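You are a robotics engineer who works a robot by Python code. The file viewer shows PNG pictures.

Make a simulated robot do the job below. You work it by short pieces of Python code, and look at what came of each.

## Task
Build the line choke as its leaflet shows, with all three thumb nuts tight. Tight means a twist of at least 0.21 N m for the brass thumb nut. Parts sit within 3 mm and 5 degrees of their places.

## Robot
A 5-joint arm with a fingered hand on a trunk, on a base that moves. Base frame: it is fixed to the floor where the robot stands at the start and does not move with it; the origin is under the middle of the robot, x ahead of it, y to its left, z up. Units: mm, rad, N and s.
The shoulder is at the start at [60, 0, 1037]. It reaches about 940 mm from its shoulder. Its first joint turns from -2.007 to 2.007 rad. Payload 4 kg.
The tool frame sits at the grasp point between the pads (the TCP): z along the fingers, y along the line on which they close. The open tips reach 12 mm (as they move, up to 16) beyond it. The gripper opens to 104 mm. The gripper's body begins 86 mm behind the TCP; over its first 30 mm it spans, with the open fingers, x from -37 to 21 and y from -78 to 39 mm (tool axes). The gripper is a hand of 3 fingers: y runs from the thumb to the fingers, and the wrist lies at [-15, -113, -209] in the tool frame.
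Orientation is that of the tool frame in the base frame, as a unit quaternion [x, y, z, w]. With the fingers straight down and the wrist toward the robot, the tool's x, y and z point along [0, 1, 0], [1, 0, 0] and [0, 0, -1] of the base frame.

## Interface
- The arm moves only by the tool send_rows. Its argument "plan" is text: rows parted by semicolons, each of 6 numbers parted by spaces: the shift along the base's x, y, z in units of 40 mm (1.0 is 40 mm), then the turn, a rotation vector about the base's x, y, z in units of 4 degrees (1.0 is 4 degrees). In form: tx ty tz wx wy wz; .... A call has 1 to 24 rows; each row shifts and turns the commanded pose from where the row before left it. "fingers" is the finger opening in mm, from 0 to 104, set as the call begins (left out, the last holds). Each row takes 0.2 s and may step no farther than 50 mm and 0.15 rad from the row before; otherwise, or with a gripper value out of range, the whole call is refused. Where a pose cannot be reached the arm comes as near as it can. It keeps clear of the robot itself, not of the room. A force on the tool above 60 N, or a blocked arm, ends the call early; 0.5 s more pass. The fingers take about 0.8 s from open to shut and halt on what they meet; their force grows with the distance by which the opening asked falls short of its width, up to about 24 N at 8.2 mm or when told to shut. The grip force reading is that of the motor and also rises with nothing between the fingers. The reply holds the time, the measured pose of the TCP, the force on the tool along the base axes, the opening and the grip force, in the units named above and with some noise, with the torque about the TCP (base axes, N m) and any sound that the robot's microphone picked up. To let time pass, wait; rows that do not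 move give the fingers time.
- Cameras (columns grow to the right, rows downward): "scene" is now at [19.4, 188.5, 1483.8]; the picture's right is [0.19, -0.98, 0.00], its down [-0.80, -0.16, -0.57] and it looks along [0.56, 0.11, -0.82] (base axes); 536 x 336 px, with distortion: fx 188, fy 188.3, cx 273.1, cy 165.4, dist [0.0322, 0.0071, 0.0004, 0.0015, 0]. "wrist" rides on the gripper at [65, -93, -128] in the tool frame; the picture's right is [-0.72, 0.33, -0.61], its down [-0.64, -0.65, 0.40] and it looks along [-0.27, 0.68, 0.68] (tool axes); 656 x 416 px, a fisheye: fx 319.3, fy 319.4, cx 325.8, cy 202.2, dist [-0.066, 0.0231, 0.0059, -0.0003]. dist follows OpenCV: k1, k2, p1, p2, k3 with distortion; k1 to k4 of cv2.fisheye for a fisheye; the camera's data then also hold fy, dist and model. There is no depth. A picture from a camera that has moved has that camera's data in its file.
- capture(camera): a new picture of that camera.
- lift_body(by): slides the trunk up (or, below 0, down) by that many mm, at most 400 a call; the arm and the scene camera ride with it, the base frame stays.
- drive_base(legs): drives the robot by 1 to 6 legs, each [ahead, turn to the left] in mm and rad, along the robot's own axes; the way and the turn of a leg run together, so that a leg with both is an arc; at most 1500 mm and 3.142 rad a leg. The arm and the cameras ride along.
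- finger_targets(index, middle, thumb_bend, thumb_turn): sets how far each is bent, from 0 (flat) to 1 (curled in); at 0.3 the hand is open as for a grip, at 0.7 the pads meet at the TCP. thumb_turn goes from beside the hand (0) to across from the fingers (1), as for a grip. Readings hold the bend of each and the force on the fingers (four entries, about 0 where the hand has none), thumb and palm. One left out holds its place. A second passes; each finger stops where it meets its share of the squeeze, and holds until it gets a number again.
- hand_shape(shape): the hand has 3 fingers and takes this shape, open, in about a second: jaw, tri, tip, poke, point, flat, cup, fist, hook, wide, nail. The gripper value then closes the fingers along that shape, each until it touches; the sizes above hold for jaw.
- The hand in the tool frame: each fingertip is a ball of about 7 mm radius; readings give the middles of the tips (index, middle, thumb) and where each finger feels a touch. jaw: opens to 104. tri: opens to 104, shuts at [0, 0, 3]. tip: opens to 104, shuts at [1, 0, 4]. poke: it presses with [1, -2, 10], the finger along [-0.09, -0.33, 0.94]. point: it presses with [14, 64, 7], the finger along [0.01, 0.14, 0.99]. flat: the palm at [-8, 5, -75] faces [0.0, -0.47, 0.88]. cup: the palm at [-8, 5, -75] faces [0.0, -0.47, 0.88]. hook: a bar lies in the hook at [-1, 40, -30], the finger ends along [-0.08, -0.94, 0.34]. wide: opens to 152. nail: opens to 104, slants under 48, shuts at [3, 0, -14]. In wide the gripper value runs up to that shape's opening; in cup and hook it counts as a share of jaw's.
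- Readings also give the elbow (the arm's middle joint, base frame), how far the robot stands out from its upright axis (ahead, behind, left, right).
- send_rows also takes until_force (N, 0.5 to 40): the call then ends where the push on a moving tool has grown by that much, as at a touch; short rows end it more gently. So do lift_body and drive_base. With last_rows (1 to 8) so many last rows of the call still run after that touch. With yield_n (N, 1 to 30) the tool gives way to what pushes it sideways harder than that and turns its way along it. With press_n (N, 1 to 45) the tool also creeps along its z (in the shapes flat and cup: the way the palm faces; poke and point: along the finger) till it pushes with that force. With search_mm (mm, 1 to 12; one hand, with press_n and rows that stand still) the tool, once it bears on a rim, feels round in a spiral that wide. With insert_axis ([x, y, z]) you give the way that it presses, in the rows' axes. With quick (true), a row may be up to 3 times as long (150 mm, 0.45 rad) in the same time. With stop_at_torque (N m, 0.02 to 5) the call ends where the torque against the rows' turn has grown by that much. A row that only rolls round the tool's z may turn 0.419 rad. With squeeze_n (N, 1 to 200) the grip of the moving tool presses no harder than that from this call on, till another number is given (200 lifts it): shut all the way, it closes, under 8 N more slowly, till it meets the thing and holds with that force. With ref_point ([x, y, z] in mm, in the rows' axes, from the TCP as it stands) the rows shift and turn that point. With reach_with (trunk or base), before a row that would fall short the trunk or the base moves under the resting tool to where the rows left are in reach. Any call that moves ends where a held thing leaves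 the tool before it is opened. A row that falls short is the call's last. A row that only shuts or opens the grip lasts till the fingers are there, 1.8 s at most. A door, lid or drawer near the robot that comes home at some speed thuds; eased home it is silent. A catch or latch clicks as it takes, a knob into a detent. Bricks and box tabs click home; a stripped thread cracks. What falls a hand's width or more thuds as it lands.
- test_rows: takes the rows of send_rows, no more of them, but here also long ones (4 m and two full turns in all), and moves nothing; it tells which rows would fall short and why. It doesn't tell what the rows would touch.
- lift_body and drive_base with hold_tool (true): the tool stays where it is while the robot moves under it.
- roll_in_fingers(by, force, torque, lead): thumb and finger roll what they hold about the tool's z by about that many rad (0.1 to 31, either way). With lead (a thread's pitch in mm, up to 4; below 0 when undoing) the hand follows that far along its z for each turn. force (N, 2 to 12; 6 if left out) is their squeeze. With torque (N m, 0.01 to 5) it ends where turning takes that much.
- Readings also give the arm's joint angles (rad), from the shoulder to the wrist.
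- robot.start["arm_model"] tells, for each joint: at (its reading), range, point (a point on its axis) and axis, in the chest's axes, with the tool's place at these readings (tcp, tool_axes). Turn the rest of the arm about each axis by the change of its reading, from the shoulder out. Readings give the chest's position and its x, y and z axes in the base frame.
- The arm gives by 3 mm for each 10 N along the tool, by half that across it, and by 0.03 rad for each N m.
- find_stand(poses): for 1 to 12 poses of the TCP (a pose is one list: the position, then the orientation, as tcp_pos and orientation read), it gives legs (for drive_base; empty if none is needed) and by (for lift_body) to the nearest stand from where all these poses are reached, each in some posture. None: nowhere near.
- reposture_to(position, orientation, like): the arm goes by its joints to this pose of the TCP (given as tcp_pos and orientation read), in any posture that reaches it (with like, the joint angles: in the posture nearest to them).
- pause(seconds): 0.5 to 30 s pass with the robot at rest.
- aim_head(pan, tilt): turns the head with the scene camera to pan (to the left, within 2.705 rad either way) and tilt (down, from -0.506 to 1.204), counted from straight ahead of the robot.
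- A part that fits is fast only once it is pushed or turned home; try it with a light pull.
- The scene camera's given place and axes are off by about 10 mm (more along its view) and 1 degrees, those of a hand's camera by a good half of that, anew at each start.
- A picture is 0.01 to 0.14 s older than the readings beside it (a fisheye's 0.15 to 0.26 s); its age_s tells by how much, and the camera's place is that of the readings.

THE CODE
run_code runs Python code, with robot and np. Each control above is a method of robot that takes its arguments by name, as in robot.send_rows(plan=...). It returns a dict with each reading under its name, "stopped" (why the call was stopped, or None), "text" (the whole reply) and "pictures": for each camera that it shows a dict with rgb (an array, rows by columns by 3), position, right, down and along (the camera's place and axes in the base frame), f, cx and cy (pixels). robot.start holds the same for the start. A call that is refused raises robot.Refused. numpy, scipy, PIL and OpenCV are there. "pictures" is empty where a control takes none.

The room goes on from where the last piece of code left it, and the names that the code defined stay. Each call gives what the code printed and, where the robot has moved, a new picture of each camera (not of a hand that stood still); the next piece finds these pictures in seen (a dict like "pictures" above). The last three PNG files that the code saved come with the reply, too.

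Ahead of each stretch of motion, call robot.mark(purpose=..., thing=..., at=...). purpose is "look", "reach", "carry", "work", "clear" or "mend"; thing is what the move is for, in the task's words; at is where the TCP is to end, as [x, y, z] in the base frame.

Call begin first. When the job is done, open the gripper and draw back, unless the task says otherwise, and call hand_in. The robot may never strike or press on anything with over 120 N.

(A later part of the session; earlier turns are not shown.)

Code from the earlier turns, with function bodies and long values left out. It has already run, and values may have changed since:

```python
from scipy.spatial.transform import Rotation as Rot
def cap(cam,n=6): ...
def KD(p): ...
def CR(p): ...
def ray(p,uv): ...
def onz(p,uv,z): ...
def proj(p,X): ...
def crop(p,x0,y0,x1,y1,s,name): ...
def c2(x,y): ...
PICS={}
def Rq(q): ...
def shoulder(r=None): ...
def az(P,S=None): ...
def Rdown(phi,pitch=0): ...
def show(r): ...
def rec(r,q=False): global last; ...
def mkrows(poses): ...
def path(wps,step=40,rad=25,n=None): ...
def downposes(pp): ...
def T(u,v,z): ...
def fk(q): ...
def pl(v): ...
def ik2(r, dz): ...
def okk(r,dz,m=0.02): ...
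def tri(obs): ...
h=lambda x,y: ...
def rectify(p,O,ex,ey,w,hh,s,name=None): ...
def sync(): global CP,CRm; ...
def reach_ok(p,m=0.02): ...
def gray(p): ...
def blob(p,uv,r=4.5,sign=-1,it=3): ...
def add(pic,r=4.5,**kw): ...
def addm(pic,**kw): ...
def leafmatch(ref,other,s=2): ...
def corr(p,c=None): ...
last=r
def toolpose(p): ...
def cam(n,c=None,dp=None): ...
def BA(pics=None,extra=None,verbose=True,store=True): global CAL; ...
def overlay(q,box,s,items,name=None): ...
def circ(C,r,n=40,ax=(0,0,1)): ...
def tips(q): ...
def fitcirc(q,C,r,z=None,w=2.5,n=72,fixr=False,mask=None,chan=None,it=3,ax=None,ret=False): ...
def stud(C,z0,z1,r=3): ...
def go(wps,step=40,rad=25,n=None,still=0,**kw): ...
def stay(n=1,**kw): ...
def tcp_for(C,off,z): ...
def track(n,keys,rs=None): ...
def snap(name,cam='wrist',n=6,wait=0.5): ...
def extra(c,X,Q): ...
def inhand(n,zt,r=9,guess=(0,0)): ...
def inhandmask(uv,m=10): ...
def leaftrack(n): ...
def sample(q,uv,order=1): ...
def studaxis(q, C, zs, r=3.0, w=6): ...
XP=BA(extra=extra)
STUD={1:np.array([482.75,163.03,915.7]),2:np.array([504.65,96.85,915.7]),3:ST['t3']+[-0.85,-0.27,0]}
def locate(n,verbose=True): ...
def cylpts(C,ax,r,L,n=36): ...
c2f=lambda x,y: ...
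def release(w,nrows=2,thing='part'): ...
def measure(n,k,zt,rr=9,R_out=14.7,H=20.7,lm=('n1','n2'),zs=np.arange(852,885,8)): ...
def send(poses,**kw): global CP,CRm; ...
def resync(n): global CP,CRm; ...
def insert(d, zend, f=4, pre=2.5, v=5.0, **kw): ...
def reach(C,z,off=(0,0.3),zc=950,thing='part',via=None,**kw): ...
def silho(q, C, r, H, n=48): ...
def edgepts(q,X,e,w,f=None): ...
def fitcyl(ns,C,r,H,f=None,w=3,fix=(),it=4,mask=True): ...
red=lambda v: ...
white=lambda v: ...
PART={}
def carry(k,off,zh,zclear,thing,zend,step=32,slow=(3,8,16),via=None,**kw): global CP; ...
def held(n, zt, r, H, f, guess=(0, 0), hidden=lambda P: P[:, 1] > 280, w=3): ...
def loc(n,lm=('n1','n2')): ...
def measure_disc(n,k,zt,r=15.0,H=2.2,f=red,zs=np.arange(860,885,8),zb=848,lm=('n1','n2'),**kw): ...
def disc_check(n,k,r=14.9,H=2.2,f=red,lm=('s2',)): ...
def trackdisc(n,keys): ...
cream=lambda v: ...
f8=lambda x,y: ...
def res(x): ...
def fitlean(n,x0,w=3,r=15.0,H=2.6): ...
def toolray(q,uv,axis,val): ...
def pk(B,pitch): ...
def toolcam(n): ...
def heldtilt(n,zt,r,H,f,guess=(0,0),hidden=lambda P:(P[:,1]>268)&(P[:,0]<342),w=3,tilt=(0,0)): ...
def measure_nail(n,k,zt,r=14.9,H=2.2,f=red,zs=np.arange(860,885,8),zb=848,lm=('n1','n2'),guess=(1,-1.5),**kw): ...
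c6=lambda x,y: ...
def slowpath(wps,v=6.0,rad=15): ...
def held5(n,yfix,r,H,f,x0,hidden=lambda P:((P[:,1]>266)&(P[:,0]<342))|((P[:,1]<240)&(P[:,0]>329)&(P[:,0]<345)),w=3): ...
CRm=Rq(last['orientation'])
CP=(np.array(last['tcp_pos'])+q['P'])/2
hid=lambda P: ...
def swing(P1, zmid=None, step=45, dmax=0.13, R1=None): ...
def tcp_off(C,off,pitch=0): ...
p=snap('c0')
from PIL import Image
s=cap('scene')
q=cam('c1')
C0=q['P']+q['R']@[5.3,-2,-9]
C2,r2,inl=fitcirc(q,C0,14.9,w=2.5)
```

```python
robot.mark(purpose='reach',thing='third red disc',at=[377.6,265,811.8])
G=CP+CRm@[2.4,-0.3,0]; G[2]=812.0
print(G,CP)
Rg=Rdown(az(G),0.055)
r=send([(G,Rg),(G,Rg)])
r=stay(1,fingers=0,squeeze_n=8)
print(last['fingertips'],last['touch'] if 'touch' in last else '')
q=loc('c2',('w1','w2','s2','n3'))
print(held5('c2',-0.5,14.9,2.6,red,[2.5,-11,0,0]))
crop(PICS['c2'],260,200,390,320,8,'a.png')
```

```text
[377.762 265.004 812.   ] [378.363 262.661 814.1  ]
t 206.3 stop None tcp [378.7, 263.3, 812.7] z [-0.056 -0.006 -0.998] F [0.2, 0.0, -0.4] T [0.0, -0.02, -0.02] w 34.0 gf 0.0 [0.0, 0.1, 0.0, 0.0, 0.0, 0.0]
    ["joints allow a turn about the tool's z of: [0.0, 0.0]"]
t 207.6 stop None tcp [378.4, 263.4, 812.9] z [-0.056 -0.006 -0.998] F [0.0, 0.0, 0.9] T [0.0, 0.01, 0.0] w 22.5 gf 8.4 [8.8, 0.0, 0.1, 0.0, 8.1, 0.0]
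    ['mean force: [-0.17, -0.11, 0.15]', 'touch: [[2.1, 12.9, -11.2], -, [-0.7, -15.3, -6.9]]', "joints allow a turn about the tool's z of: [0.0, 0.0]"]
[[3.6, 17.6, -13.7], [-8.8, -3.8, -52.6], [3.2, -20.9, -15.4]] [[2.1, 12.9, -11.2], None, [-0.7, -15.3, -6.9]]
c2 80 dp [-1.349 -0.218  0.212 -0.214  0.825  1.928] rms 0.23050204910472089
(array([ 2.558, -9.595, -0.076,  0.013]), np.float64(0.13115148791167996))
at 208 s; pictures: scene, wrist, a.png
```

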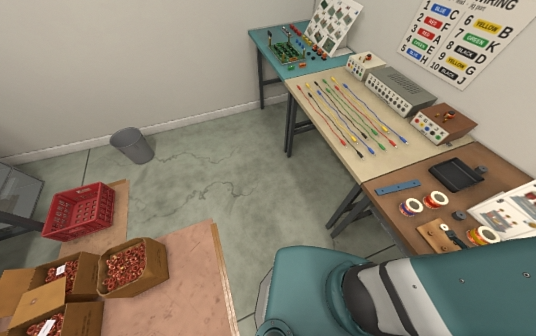

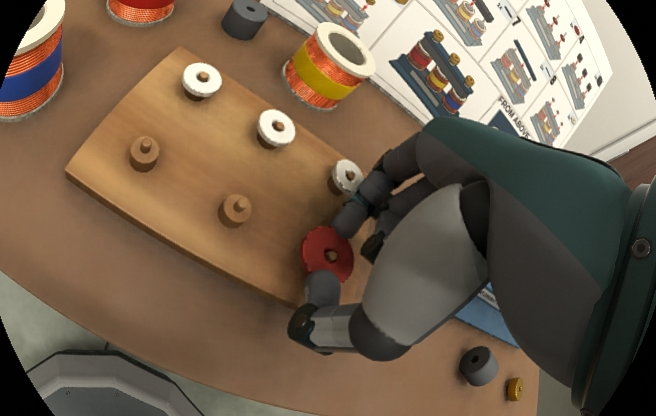

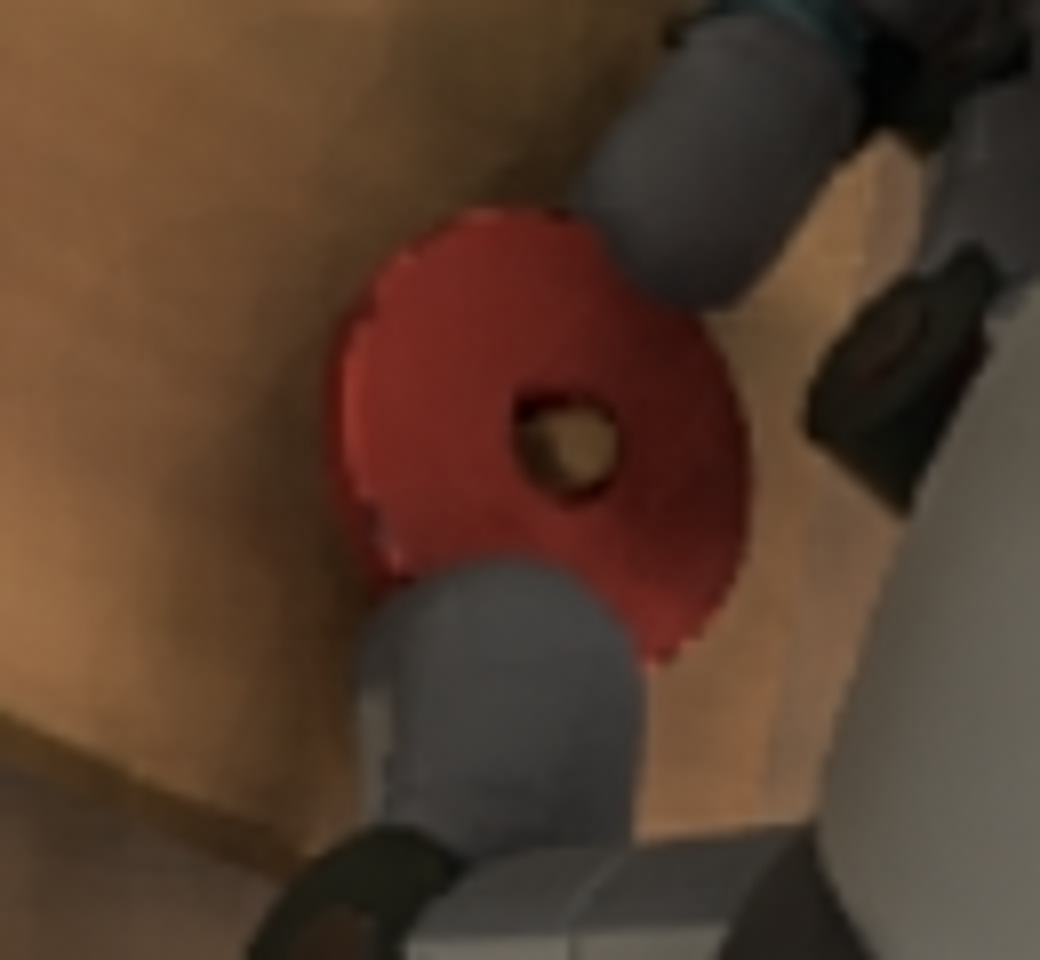

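```python
G=CP+[0,0,-2.2]; Rg=Rdown(az(G),0.055)
r=stay(1,fingers=28)
r=send([(G,Rg),(G,Rg)])
r=stay(1,fingers=0,squeeze_n=8)
print(last['fingertips'],last['touch'])
q=loc('c3',('w1','w2','s2','n3'))
print(held5('c3',-0.5,14.9,2.6,red,[2.5,-11,0,0]))
crop(PICS['c3'],260,200,390,320,8,'a.png')
```

```text
t 208.7 stop None tcp [378.4, 263.4, 812.6] z [-0.056 -0.006 -0.998] F [0.0, -0.7, -0.2] T [0.02, 0.04, -0.02] w 27.4 gf 0.1 [0.1, 0.1, 0.0, 0.0, 0.1, 0.0]
    ['mean force: [-0.09, -0.15, 0.43]', "joints allow a turn about the tool's z of: [0.0, 0.0]"]
t 209.3 stop None tcp [378.6, 264.7, 811.1] z [-0.056 -0.004 -0.998] F [0.1, -0.6, 0.4] T [0.02, -0.01, 0.02] w 27.4 gf 0.1 [0.8, 0.1, 0.1, 0.0, 0.0, 0.1]
    ['touch: [[5.4, 41.8, -14.2], -, -]', "joints allow a turn about the tool's z of: [0.0, 0.0]"]
t 210.1 stop None tcp [378.7, 264.8, 811.0] z [-0.056 -0.004 -0.998] F [-0.1, -0.6, 2.2] T [0.01, 0.03, -0.01] w 24.4 gf 8.0 [3.7, 0.0, 0.1, 0.0, 4.2, 0.0]
    ['mean force: [-0.03, -0.19, 0.7]', 'touch: [[2.9, 14.2, -14.0], -, [1.6, -14.9, -10.1]]', "joints allow a turn about the tool's z of: [0.0, 0.0]"]
[[2.5, 19.4, -14.5], [-9.1, -4.0, -49.2], [2.6, -20.0, -15.7]] [[2.9, 14.2, -14.0], None, [1.6, -14.9, -10.1]]
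c3 79 dp [-0.95  -1.065 -0.068 -0.952 -0.147  3.263] rms 0.21008509796170916
(array([  1.815, -11.843,  -0.026,  -0.029]), np.float64(0.1309052089009528))
at 210 s; pictures: scene, wrist, a.png
```

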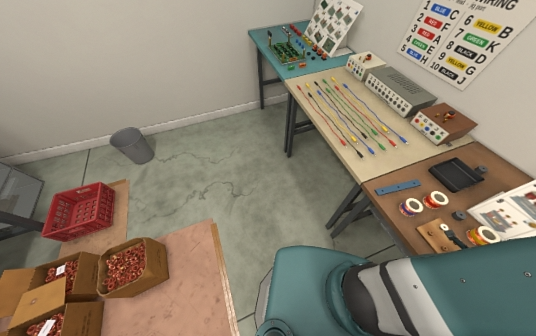

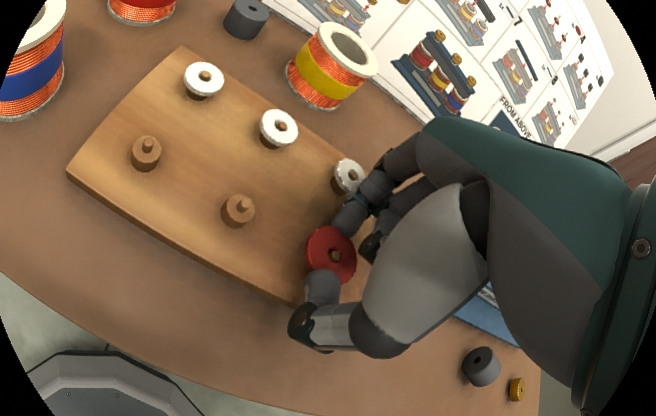

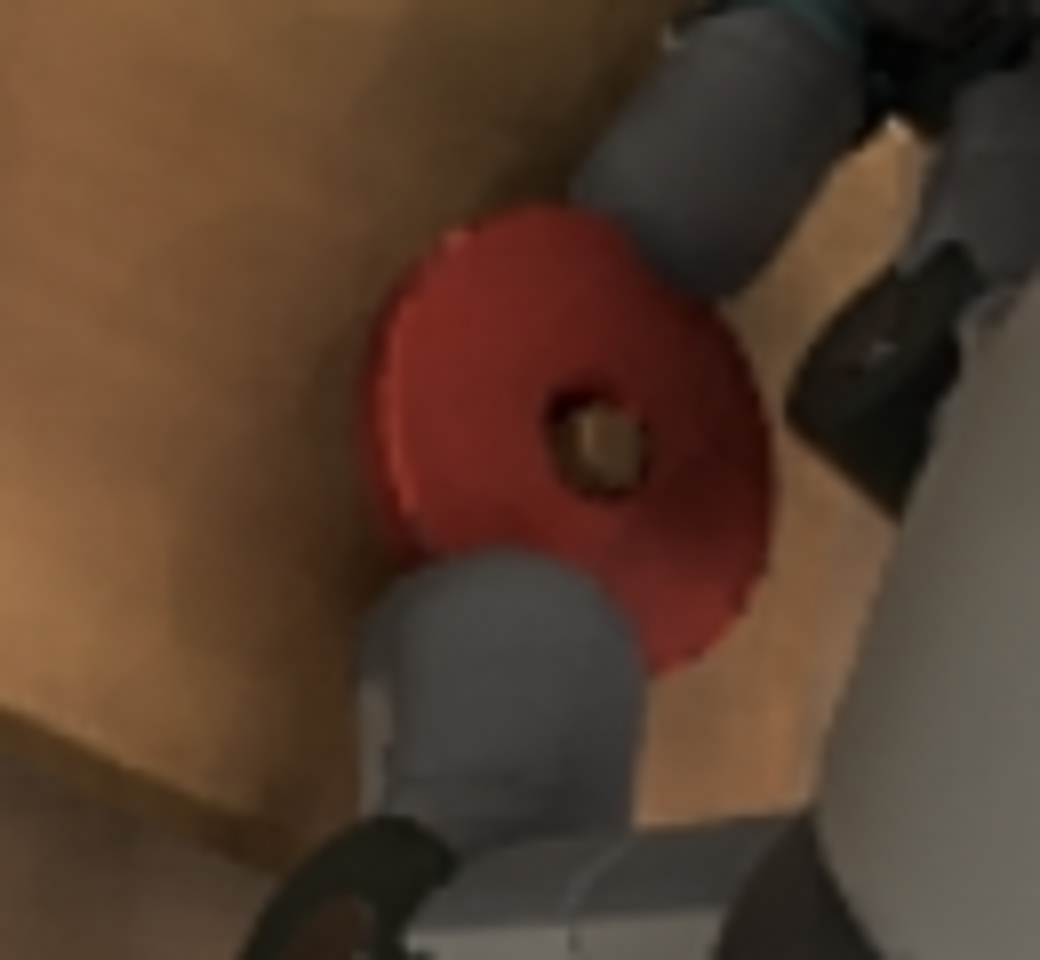

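```python
robot.mark(purpose='carry',thing='third red disc',at=[526,29,860])
P0=CP.copy()
pp=[P0+[0,0,z] for z in (1,3,6,10,15,21,27,32,35,36)]
r=send([(p,Rdown(az(p),0.055)) for p in pp])
print(last['fingertips'],last['touch'])
q=loc('c4',('w1','w2','s2','n3'))
print(held5('c4',-0.5,14.9,2.6,red,[2.5,-11,0,0]))
crop(PICS['c4'],260,200,390,320,8,'a.png')
```

```text
t 212.3 stop None tcp [378.0, 265.4, 847.0] z [-0.059 -0.004 -0.998] F [-0.1, -1.5, -0.4] T [-0.01, 0.01, -0.01] w 22.7 gf 8.3 [6.4, 0.1, 0.0, 0.0, 6.6, 0.0]
    ['touch: [[2.8, 13.9, -12.6], -, [-1.1, -14.5, -7.8]]', "joints allow a turn about the tool's z of: [0.0, 0.0]"]
[[3.3, 17.7, -13.9], [-8.7, -2.9, -58.2], [2.6, -20.0, -15.7]] [[2.8, 13.9, -12.6], None, [-1.1, -14.5, -7.8]]
c4 84 dp [-0.128 -1.548 -1.05   1.345 -0.849  3.062] rms 0.1975158210080605
(array([  1.514, -10.655,  -0.157,   0.152]), np.float64(0.10508633254636912))
at 212 s; pictures: scene, wrist, a.png
```

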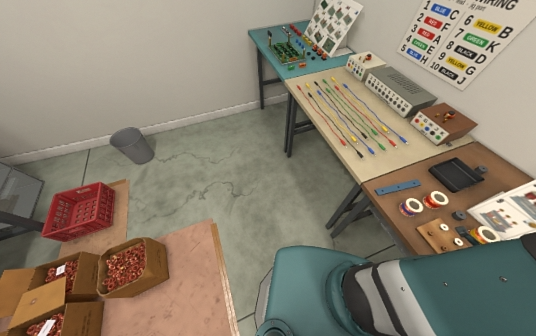

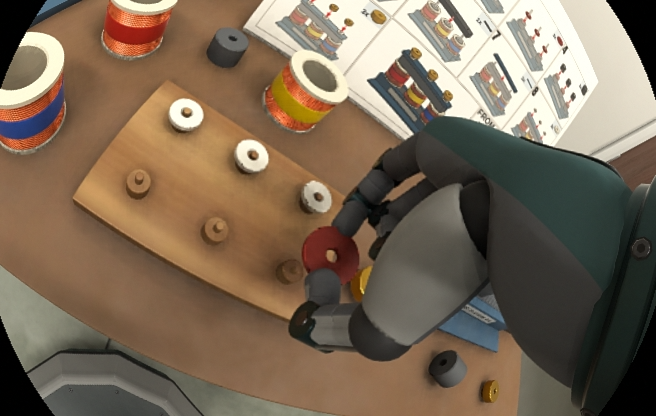

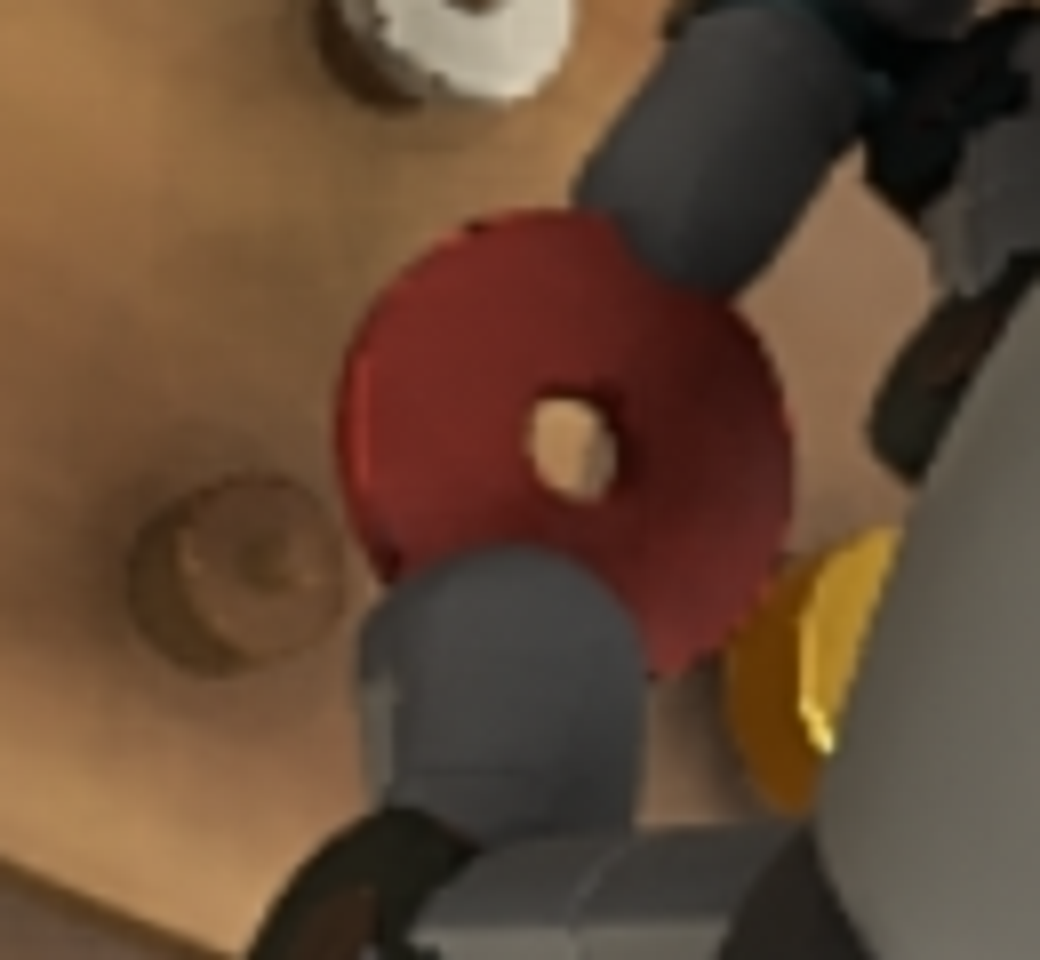

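```python
pp=slowpath([[385,240,885],[410,175,921],[440,125,922]],v=9.0,rad=25)
print(len(pp),[np.round(np.diff(np.array(pp),axis=0)[:,2].max(),1)])
pit=np.linspace(0.055,0.12,len(pp))
print([round(np.hypot(*(p-shoulder())[:2])) for p in pp])
assert len(pp)<=24
r=send([(p,Rdown(az(p),t)) for p,t in zip(pp,pit)])
print(last['fingertips'],last['touch'])
q=loc('c5',('w1','w2','w3','n3','n2'))
print(held5('c5',-0.5,14.9,2.6,red,[1.5,-10.6,-0.15,0.15]))
crop(PICS['c5'],260,200,390,320,8,'a.png')
```

```text
23 [np.float64(7.2)]
[383, 383, 384, 385, 386, 387, 388, 390, 392, 395, 397, 400, 403, 406, 410, 414, 419, 424, 429, 435, 440, 444, 446]
t 217.6 stop None tcp [442.4, 124.8, 922.5] z [-0.121  0.025 -0.992] F [-0.3, 0.3, 0.6] T [-0.03, 0.01, -0.04] w 22.7 gf 8.1 [6.9, 0.0, 0.1, 0.0, 6.9, 0.1]
    ['touch: [[2.2, 14.6, -13.9], -, [-0.3, -14.5, -7.8]]', "joints allow a turn about the tool's z of: [0.0, 0.0]"]
[[2.2, 17.8, -14.8], [-8.6, -1.6, -59.6], [2.6, -20.0, -15.7]] [[2.2, 14.6, -13.9], None, [-0.3, -14.5, -7.8]]
c5 41 dp [ 0.22  -0.045  0.816 -1.575 -3.293  1.203] rms 0.34301466224183497
(array([  1.942, -11.175,  -0.179,   0.149]), np.float64(0.14738658070551303))
at 218 s; pictures: scene, wrist, a.png
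```

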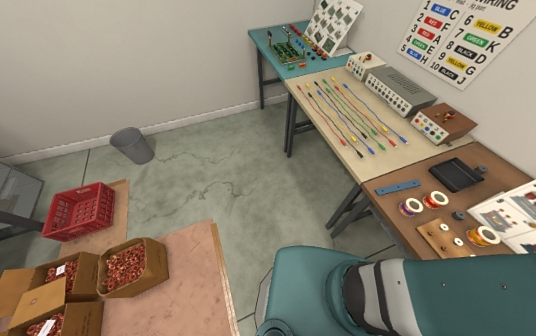

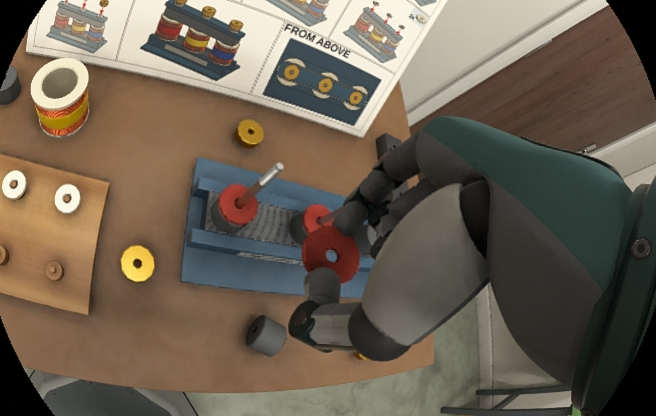

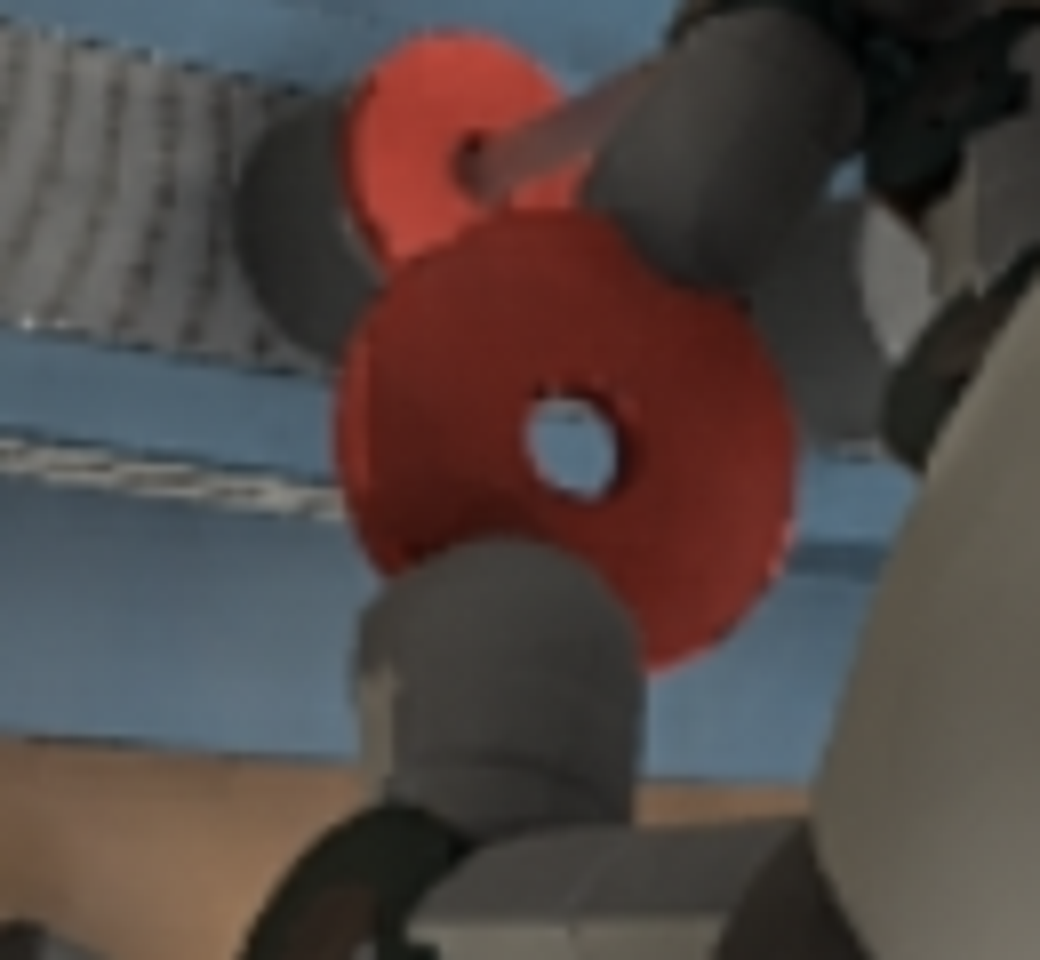

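```python
G,Rg=tcp_off([*STUD[3],921.0],[1.9,-0.5,-8.4],0.16)
print(G)
pp=slowpath([[G[0]-10,G[1]+8,921],G],v=11,rad=12); pit=np.linspace(0.12,0.16,len(pp))
r=send([(p,Rdown(az(p),t)) for p,t in zip(pp,pit)]+[(G,Rg)])
print(last['fingertips'],last['touch'])
def measure_n5(n,k,yfix,r,H,f,x0,zs=np.arange(856,885,7),zb=848,lm=('n1','n2'),box=(250,200,390,330)):
    q=loc(n,lm); x,m=held5(n,yfix,r,H,f,x0)
    nn=Rot.from_rotvec([x[2],x[3],0]).apply([0,0,1])*[1,-1,-1]; N=q['R']@nn
    C=q['P']+q['R']@[x[0],yfix,x[1]]
    print('in hand',x,m,'N',N,'P-CP',q['P']-CP,'P-read',q['P']-last['tcp_pos'])
    try: print('stud lateral',studaxis(q,STUD[k],zs)[0][:,1])
    except Exception as e: print(e)
    Cb=C-N*H; d=np.r_[STUD[k]-Cb[:2],915.7-Cb[2]]; print('to go',d,'tool',d@q['R'])
    overlay(q,box,7,stud(STUD[k],zb,915.7)+[(circ(C,r,40,N),(0,255,0)),(circ(C,3.75,16,N),(0,255,0))],'a.png')
    return d
d=measure_n5('c6',3,-0.5,14.9,2.6,red,[1.9,-11.1,-0.18,0.15])
```

```text
Traceback (most recent call last):
  File "code102", line 1, in <module>
    G,Rg=tcp_off([*STUD[3],921.0],[1.9,-0.5,-8.4],0.16)
         ~~~~~~~^^^^^^^^^^^^^^^^^^^^^^^^^^^^^^^^^^^^^^^
  File "code89", line 9, in tcp_off
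    for _ in range(4): R=Rdown(az(P),pitch); P=np.array(C)-R@np.array(off,float)
                                               ~~~~~~~~~~~^~~~~~~~~~~~~~~~~~~~~~
ValueError: operands could not be broadcast together with shapes (4,) (3,)
at 218 s; pictures: none, as the robot has not moved
```

```python
print(STUD)
G,Rg=tcp_off([*STUD[3][:2],921.0],[1.9,-0.5,-8.4],0.16)
print(G)
pp=slowpath([[G[0]-10,G[1]+8,921],G],v=11,rad=12); pit=np.linspace(0.12,0.16,len(pp))
r=send([(p,Rdown(az(p),t)) for p,t in zip(pp,pit)]+[(G,Rg)])
print(last['fingertips'],last['touch'])
def measure_n5(n,k,yfix,r,H,f,x0,zs=np.arange(856,885,7),zb=848,lm=('n1','n2'),box=(250,200,390,330)):
    q=loc(n,lm); x,m=held5(n,yfix,r,H,f,x0)
    nn=Rot.from_rotvec([x[2],x[3],0]).apply([0,0,1])*[1,-1,-1]; N=q['R']@nn
    C=q['P']+q['R']@[x[0],yfix,x[1]]
    print('in hand',x,m,'N',N,'P-CP',q['P']-CP,'P-read',q['P']-last['tcp_pos'])
    try: print('stud lateral',studaxis(q,STUD[k],zs)[0][:,1])
    except Exception as e: print(e)
    Cb=C-N*H; d=STUD[k]-Cb; print('to go',d,'tool',d@q['R'])
    overlay(q,box,7,stud(STUD[k],zb,915.7)+[(circ(C,r,40,N),(0,255,0)),(circ(C,3.75,16,N),(0,255,0))],'a.png')
    return d
d=measure_n5('c6',3,-0.5,14.9,2.6,red,[1.9,-11.1,-0.18,0.15])
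```

```text
{1: array([482.75, 163.03, 915.7 ]), 2: array([504.65,  96.85, 915.7 ]), 3: array([526.436,  30.627, 915.7  ])}
[525.004  29.119 912.628]
t 220.6 stop None tcp [524.7, 26.8, 913.5] z [-0.151  0.055 -0.987] F [0.7, -0.2, 0.9] T [0.04, -0.02, -0.04] w 22.7 gf 7.8 [6.8, 0.1, 0.0, 0.1, 7.0, 0.0]
    ['touch: [[1.2, 14.6, -13.0], -, [-1.3, -13.7, -8.1]]', "joints allow a turn about the tool's z of: [0.0, 0.0]"]
[[2.2, 17.8, -14.8], [-8.6, -1.6, -59.6], [2.6, -20.0, -15.7]] [[1.2, 14.6, -13.0], None, [-1.3, -13.7, -8.1]]
c6 22 dp [-0.967  1.799  0.729  1.496 -0.041  1.788] rms 0.35129061255158184
in hand [  1.86  -10.984  -0.147   0.156] 0.1547882041436459 N [0.064 0.14  0.988] P-CP [-1.354 -0.318  1.741] P-read [-1.05   2.001  0.868]
stud lateral [1.05 0.15 0.15 0.   0.1 ]
to go [ 1.124  0.881 -7.022] tool [1.199 1.89  6.807]
at 221 s; pictures: scene, wrist, a.png
```

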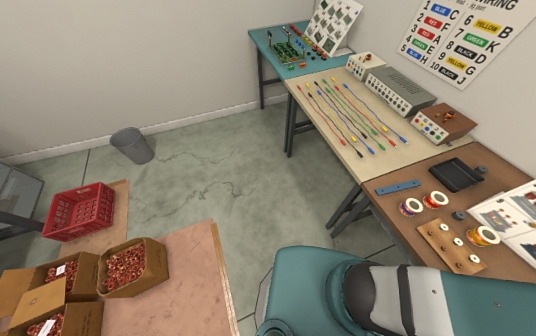

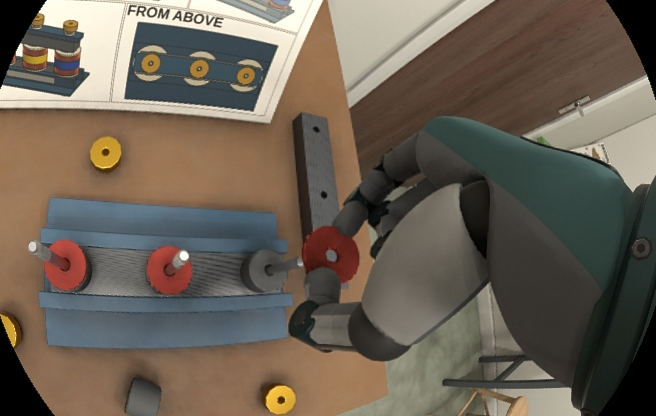

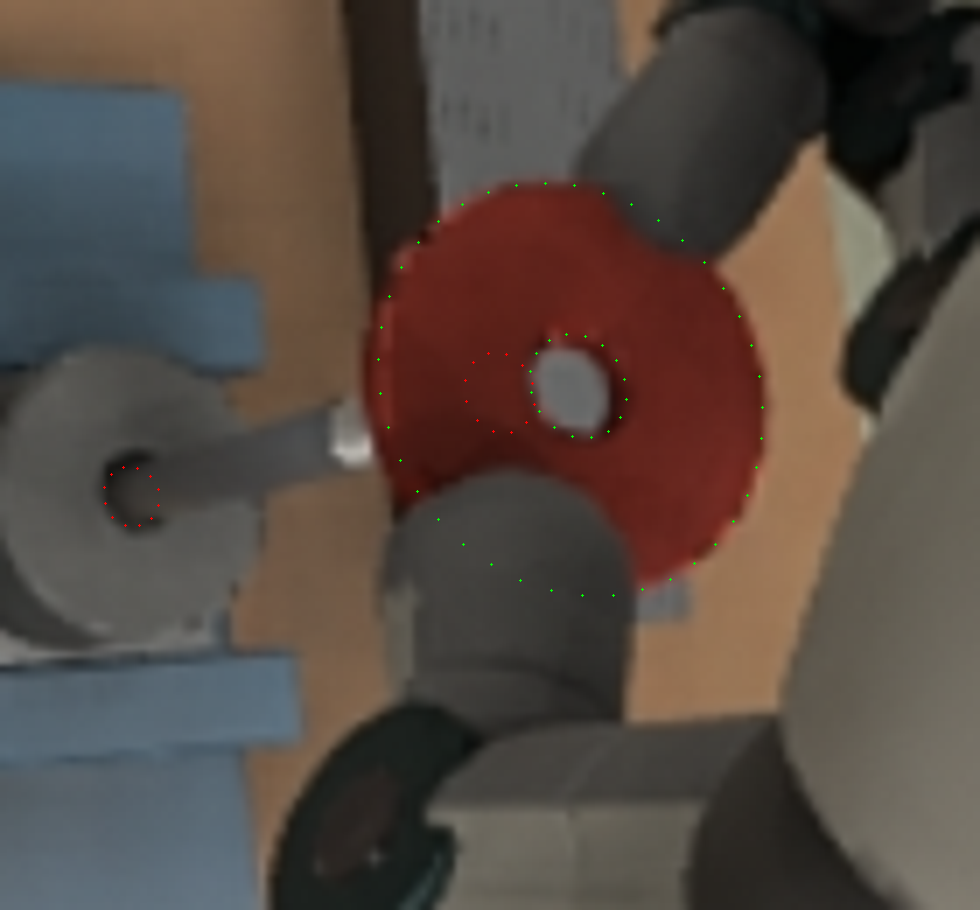

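```python
a=CP+[1.0,0.9,-4.0]
pp=[a,a+[0,0,-1.5],a+[0,0,-3],a+[0,0,-4.5],a+[0,0,-6],a+[0,0,-8]]
r=send([(p,Rdown(az(p),0.16)) for p in pp],until_force=2)
print(last['fingertips'],last['touch'])
d=measure_n5('c7',3,-0.5,14.9,2.6,red,[1.9,-11.1,-0.15,0.15])
```

```text
t 222.0 stop stopped in row 4: the force on the tool changed by as much as was asked; the commanded pose now lies on the row's line, as far along as the tool got tcp [525.0, 28.0, 905.4] z [-0.152  0.056 -0.987] F [0.3, 0.0, 0.1] T [0.0, -0.02, 0.02] w 22.8 gf 7.7 [7.0, 0.0, 0.0, 0.1, 7.5, 0.1]
    ['touch: [[2.6, 14.4, -12.6], -, [-1.2, -14.0, -7.7]]', "joints allow a turn about the tool's z of: [0.0, 0.0]", "stopped in row 4: the force on the tool changed by as much as was asked; the commanded pose now lies on the row's line, as far along as the tool got"]
[[2.2, 17.8, -14.8], [-8.6, -1.6, -59.6], [2.6, -20.0, -15.7]] [[2.6, 14.4, -12.6], None, [-1.2, -14.0, -7.7]]
c7 21 dp [-0.364  0.954  0.95   0.855 -0.714  1.272] rms 0.379412969298535
in hand [  2.013 -11.091  -0.143   0.167] 0.1554762222039967 N [0.071 0.15  0.986] P-CP [-0.655 -0.79   1.506] P-read [0.349 1.229 1.506]
stud lateral [-0.15 -0.05 -0.15 -0.2  -0.2 ]
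to go [-0.609  0.333  0.328] tool [ 0.11  -0.729 -0.214]
at 222 s; pictures: scene, wrist, a.png
```

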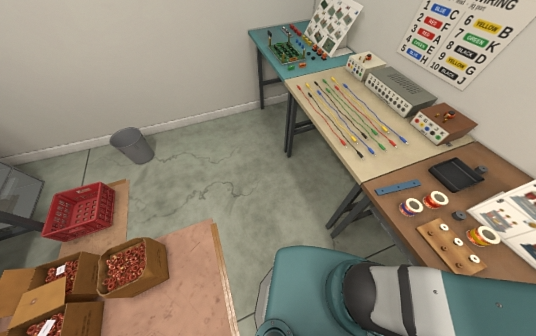

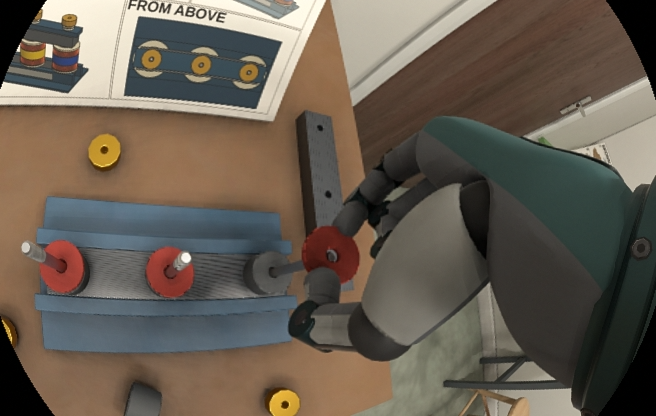

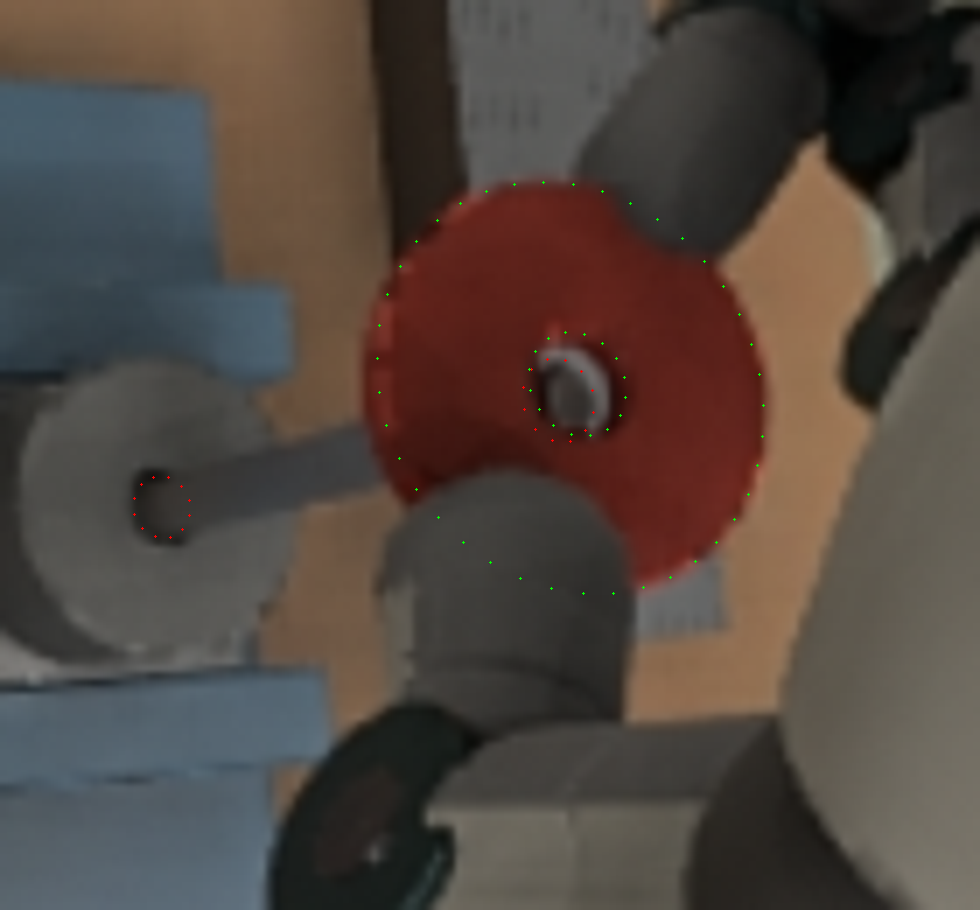

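```python
a=CP+[-0.5,0.2,0]
pp=[a+[0,0,-z] for z in (0.5,2,3.5,5,7,10)]
r=send([(p,Rdown(az(p),0.16)) for p in pp],until_force=3)
print(last['fingertips'],last['touch'])
d=measure_n5('c8',3,-0.5,14.9,2.6,red,[1.9,-11.1,-0.15,0.15])
```

```text
t 223.7 stop None tcp [525.6, 29.3, 897.7] z [-0.149  0.056 -0.987] F [-2.1, -1.4, 1.5] T [0.0, 0.0, 0.0] w 22.8 gf 8.0 [7.1, 0.0, 0.0, 0.1, 7.8, 0.0]
    ['touch: [[2.6, 13.0, -13.1], -, [-1.9, -13.7, -8.6]]', "joints allow a turn about the tool's z of: [0.0, 0.0]"]
[[2.2, 17.8, -14.8], [-8.6, -1.6, -59.6], [2.6, -20.0, -15.7]] [[2.6, 13.0, -13.1], None, [-1.9, -13.7, -8.6]]
c8 17 dp [-0.649  0.513  0.893  0.848 -0.528  0.942] rms 0.4401573903409599
in hand [  1.53  -11.132  -0.173   0.127] 0.14471867206434474 N [0.029 0.122 0.992] P-CP [-0.047 -0.522  2.374] P-read [-0.143  0.397  0.074]
stud lateral [ 0.45  0.2   0.2   0.2  -1.  ]
to go [-0.662  0.249  9.434] tool [ 0.025 -2.204 -9.2  ]
at 224 s; pictures: scene, wrist, a.png
```

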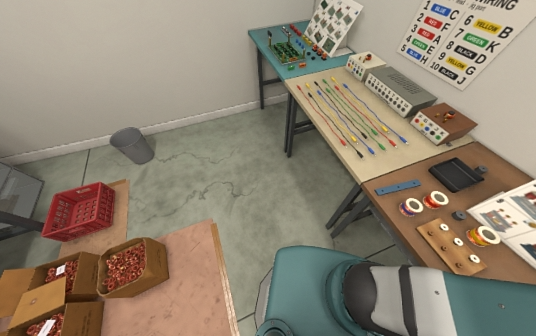

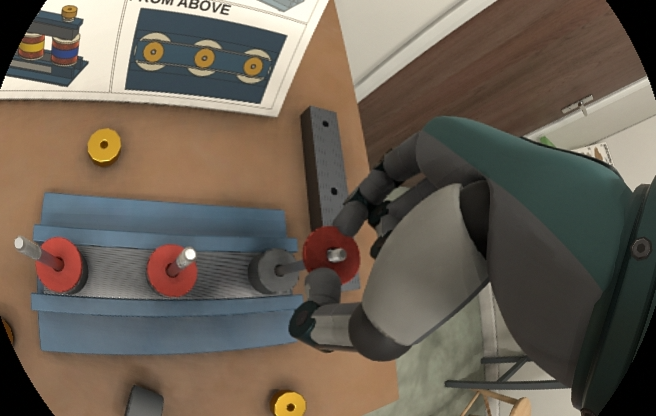

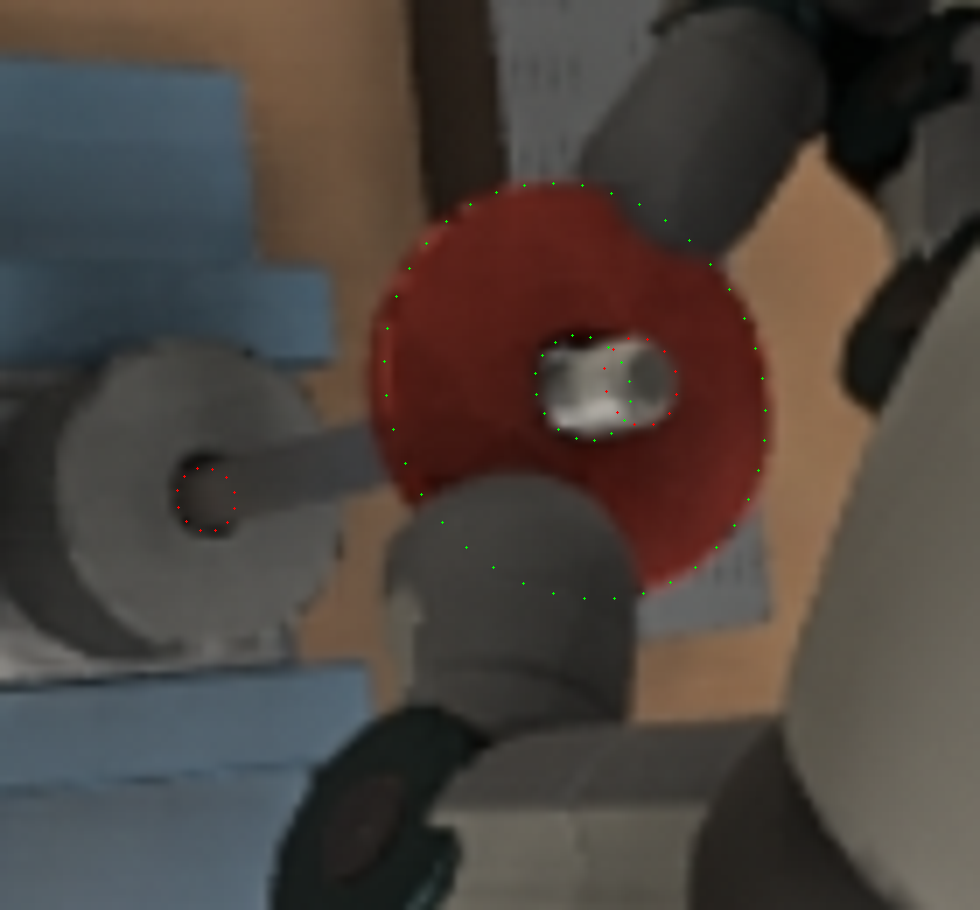

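```python
a=CP+[-0.7,-0.4,0]
pp=[np.array([a[0],a[1],z]) for z in (893,888,883,878,873,868,863,858,854,851)]
r=send([(p,Rdown(az(p),0.16)) for p in pp],until_force=5)
print(last['fingertips'],last['touch'])
```

```text
t 226.1 stop None tcp [525.7, 27.7, 852.1] z [-0.152  0.056 -0.987] F [-0.1, 0.5, 0.0] T [0.03, -0.03, 0.02] w 22.8 gf 7.9 [6.9, 0.3, 0.1, 0.1, 7.3, 0.1]
    ['touch: [[1.9, 13.8, -13.1], [-2.5, -4.0, -41.6], [-1.0, -13.7, -7.6]]', "joints allow a turn about the tool's z of: [0.0, 0.0]"]
[[2.2, 17.8, -14.8], [-8.6, -1.6, -59.6], [2.6, -20.0, -15.7]] [[1.9, 13.8, -13.1], [-2.5, -4.0, -41.6], [-1.0, -13.7, -7.6]]
at 226 s; pictures: scene, wrist
```

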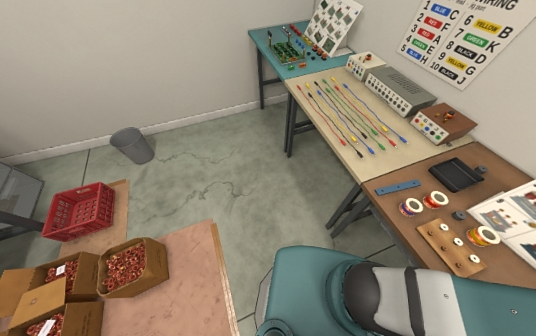

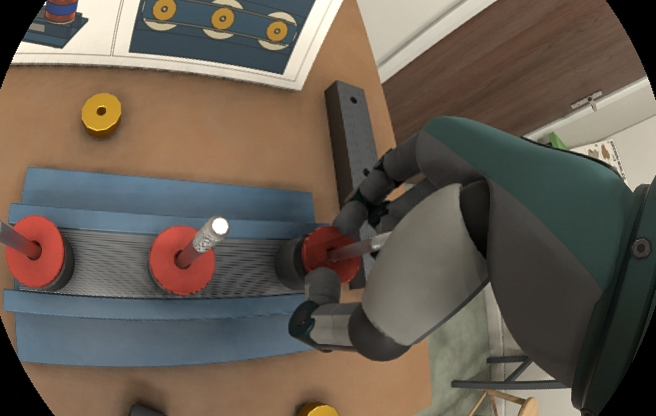

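```python
def lying(C,a):
    A=np.array([np.cos(a),np.sin(a),0]); C=np.array([C[0],C[1],815.7])
    return [(circ(C+A*10.35,14.7,40,A),(0,255,0)),(circ(C-A*10.35,14.7,40,A),(255,255,0)),(circ(C+A*10.35,3.75,12,A),(0,255,0))]
for n,f in (('c5','a.png'),('c4','b.png'),('c6','c.png')):
    q=cam(n); uv=proj(q,np.array([407.8,95.2,815.7])); x,y=int(uv[0]),min(int(uv[1]),375)
    overlay(q,(x-40,y-40,x+40,y+40),9,lying([407.8,95.2],np.radians(84)),f)
```

```text
at 226 s; pictures: a.png, b.png, c.png
```

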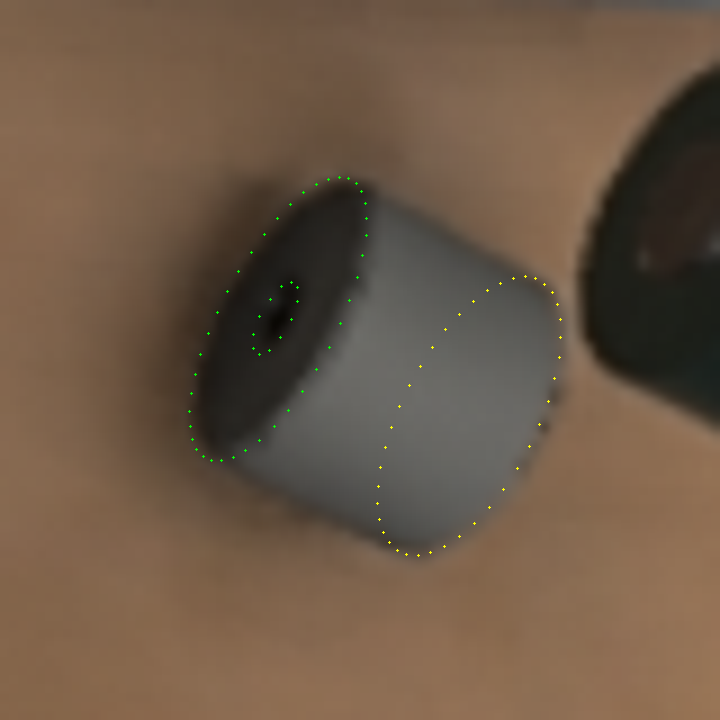

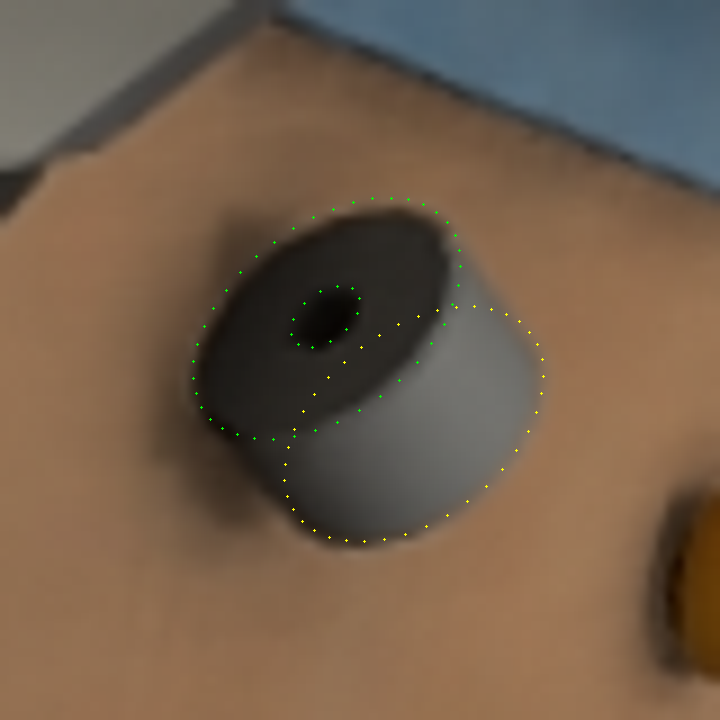

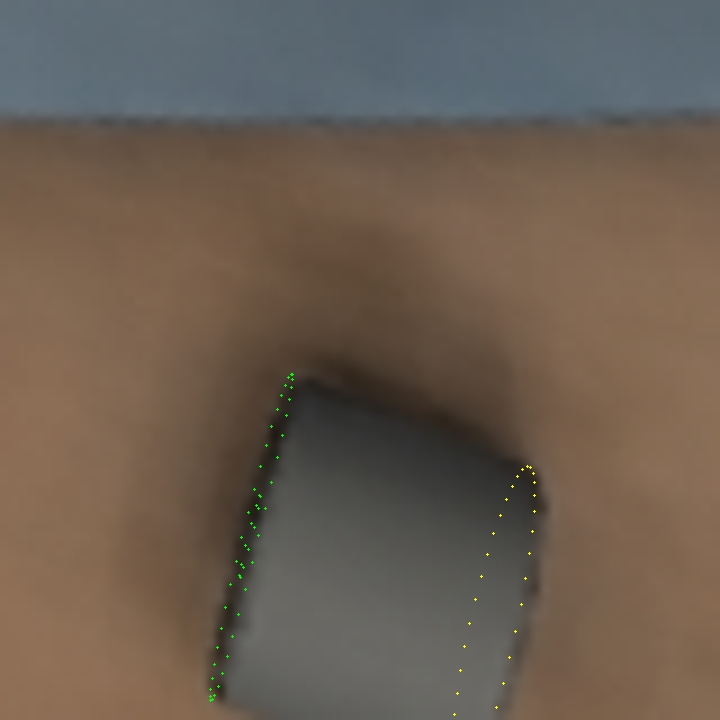

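```python
robot.mark(purpose='clear',thing='third red disc',at=[CP[0],CP[1],925])
r=stay(2,fingers=38)
pp=path([[CP[0],CP[1]+0.5,928]],step=25)
r=send([(p,Rdown(az(p),t)) for p,t in zip(pp,np.linspace(0.16,0.10,len(pp)))])
q=loc('c9',('n1','n2','n3'))
overlay(q,(200,200,380,330),6,[(circ(np.r_[STUD[3][:2],850.7],14.9),(0,255,0))],'a.png')
```

```text
t 227.2 stop None tcp [525.8, 27.7, 852.2] z [-0.152  0.056 -0.987] F [-0.2, 0.3, -0.2] T [0.0, 0.05, 0.02] w 37.3 gf 0.3 [0.0, 0.0, 0.0, 0.1, 0.0, 0.0]
    ['mean force: [-0.2, -0.47, 0.44]', "joints allow a turn about the tool's z of: [0.0, 0.0]"]
t 228.7 stop None tcp [525.6, 28.1, 929.7] z [-0.098  0.036 -0.995] F [-0.4, 1.0, -0.4] T [0.03, 0.02, 0.01] w 37.8 gf 0.0 [0.1, 0.0, 0.1, 0.1, 0.0, 0.1]
    ["joints allow a turn about the tool's z of: [0.0, 0.0]"]
c9 25 dp [-0.893  1.708  0.242  1.238  0.391  1.521] rms 0.3215513624138524
at 229 s; pictures: scene, wrist, a.png
```

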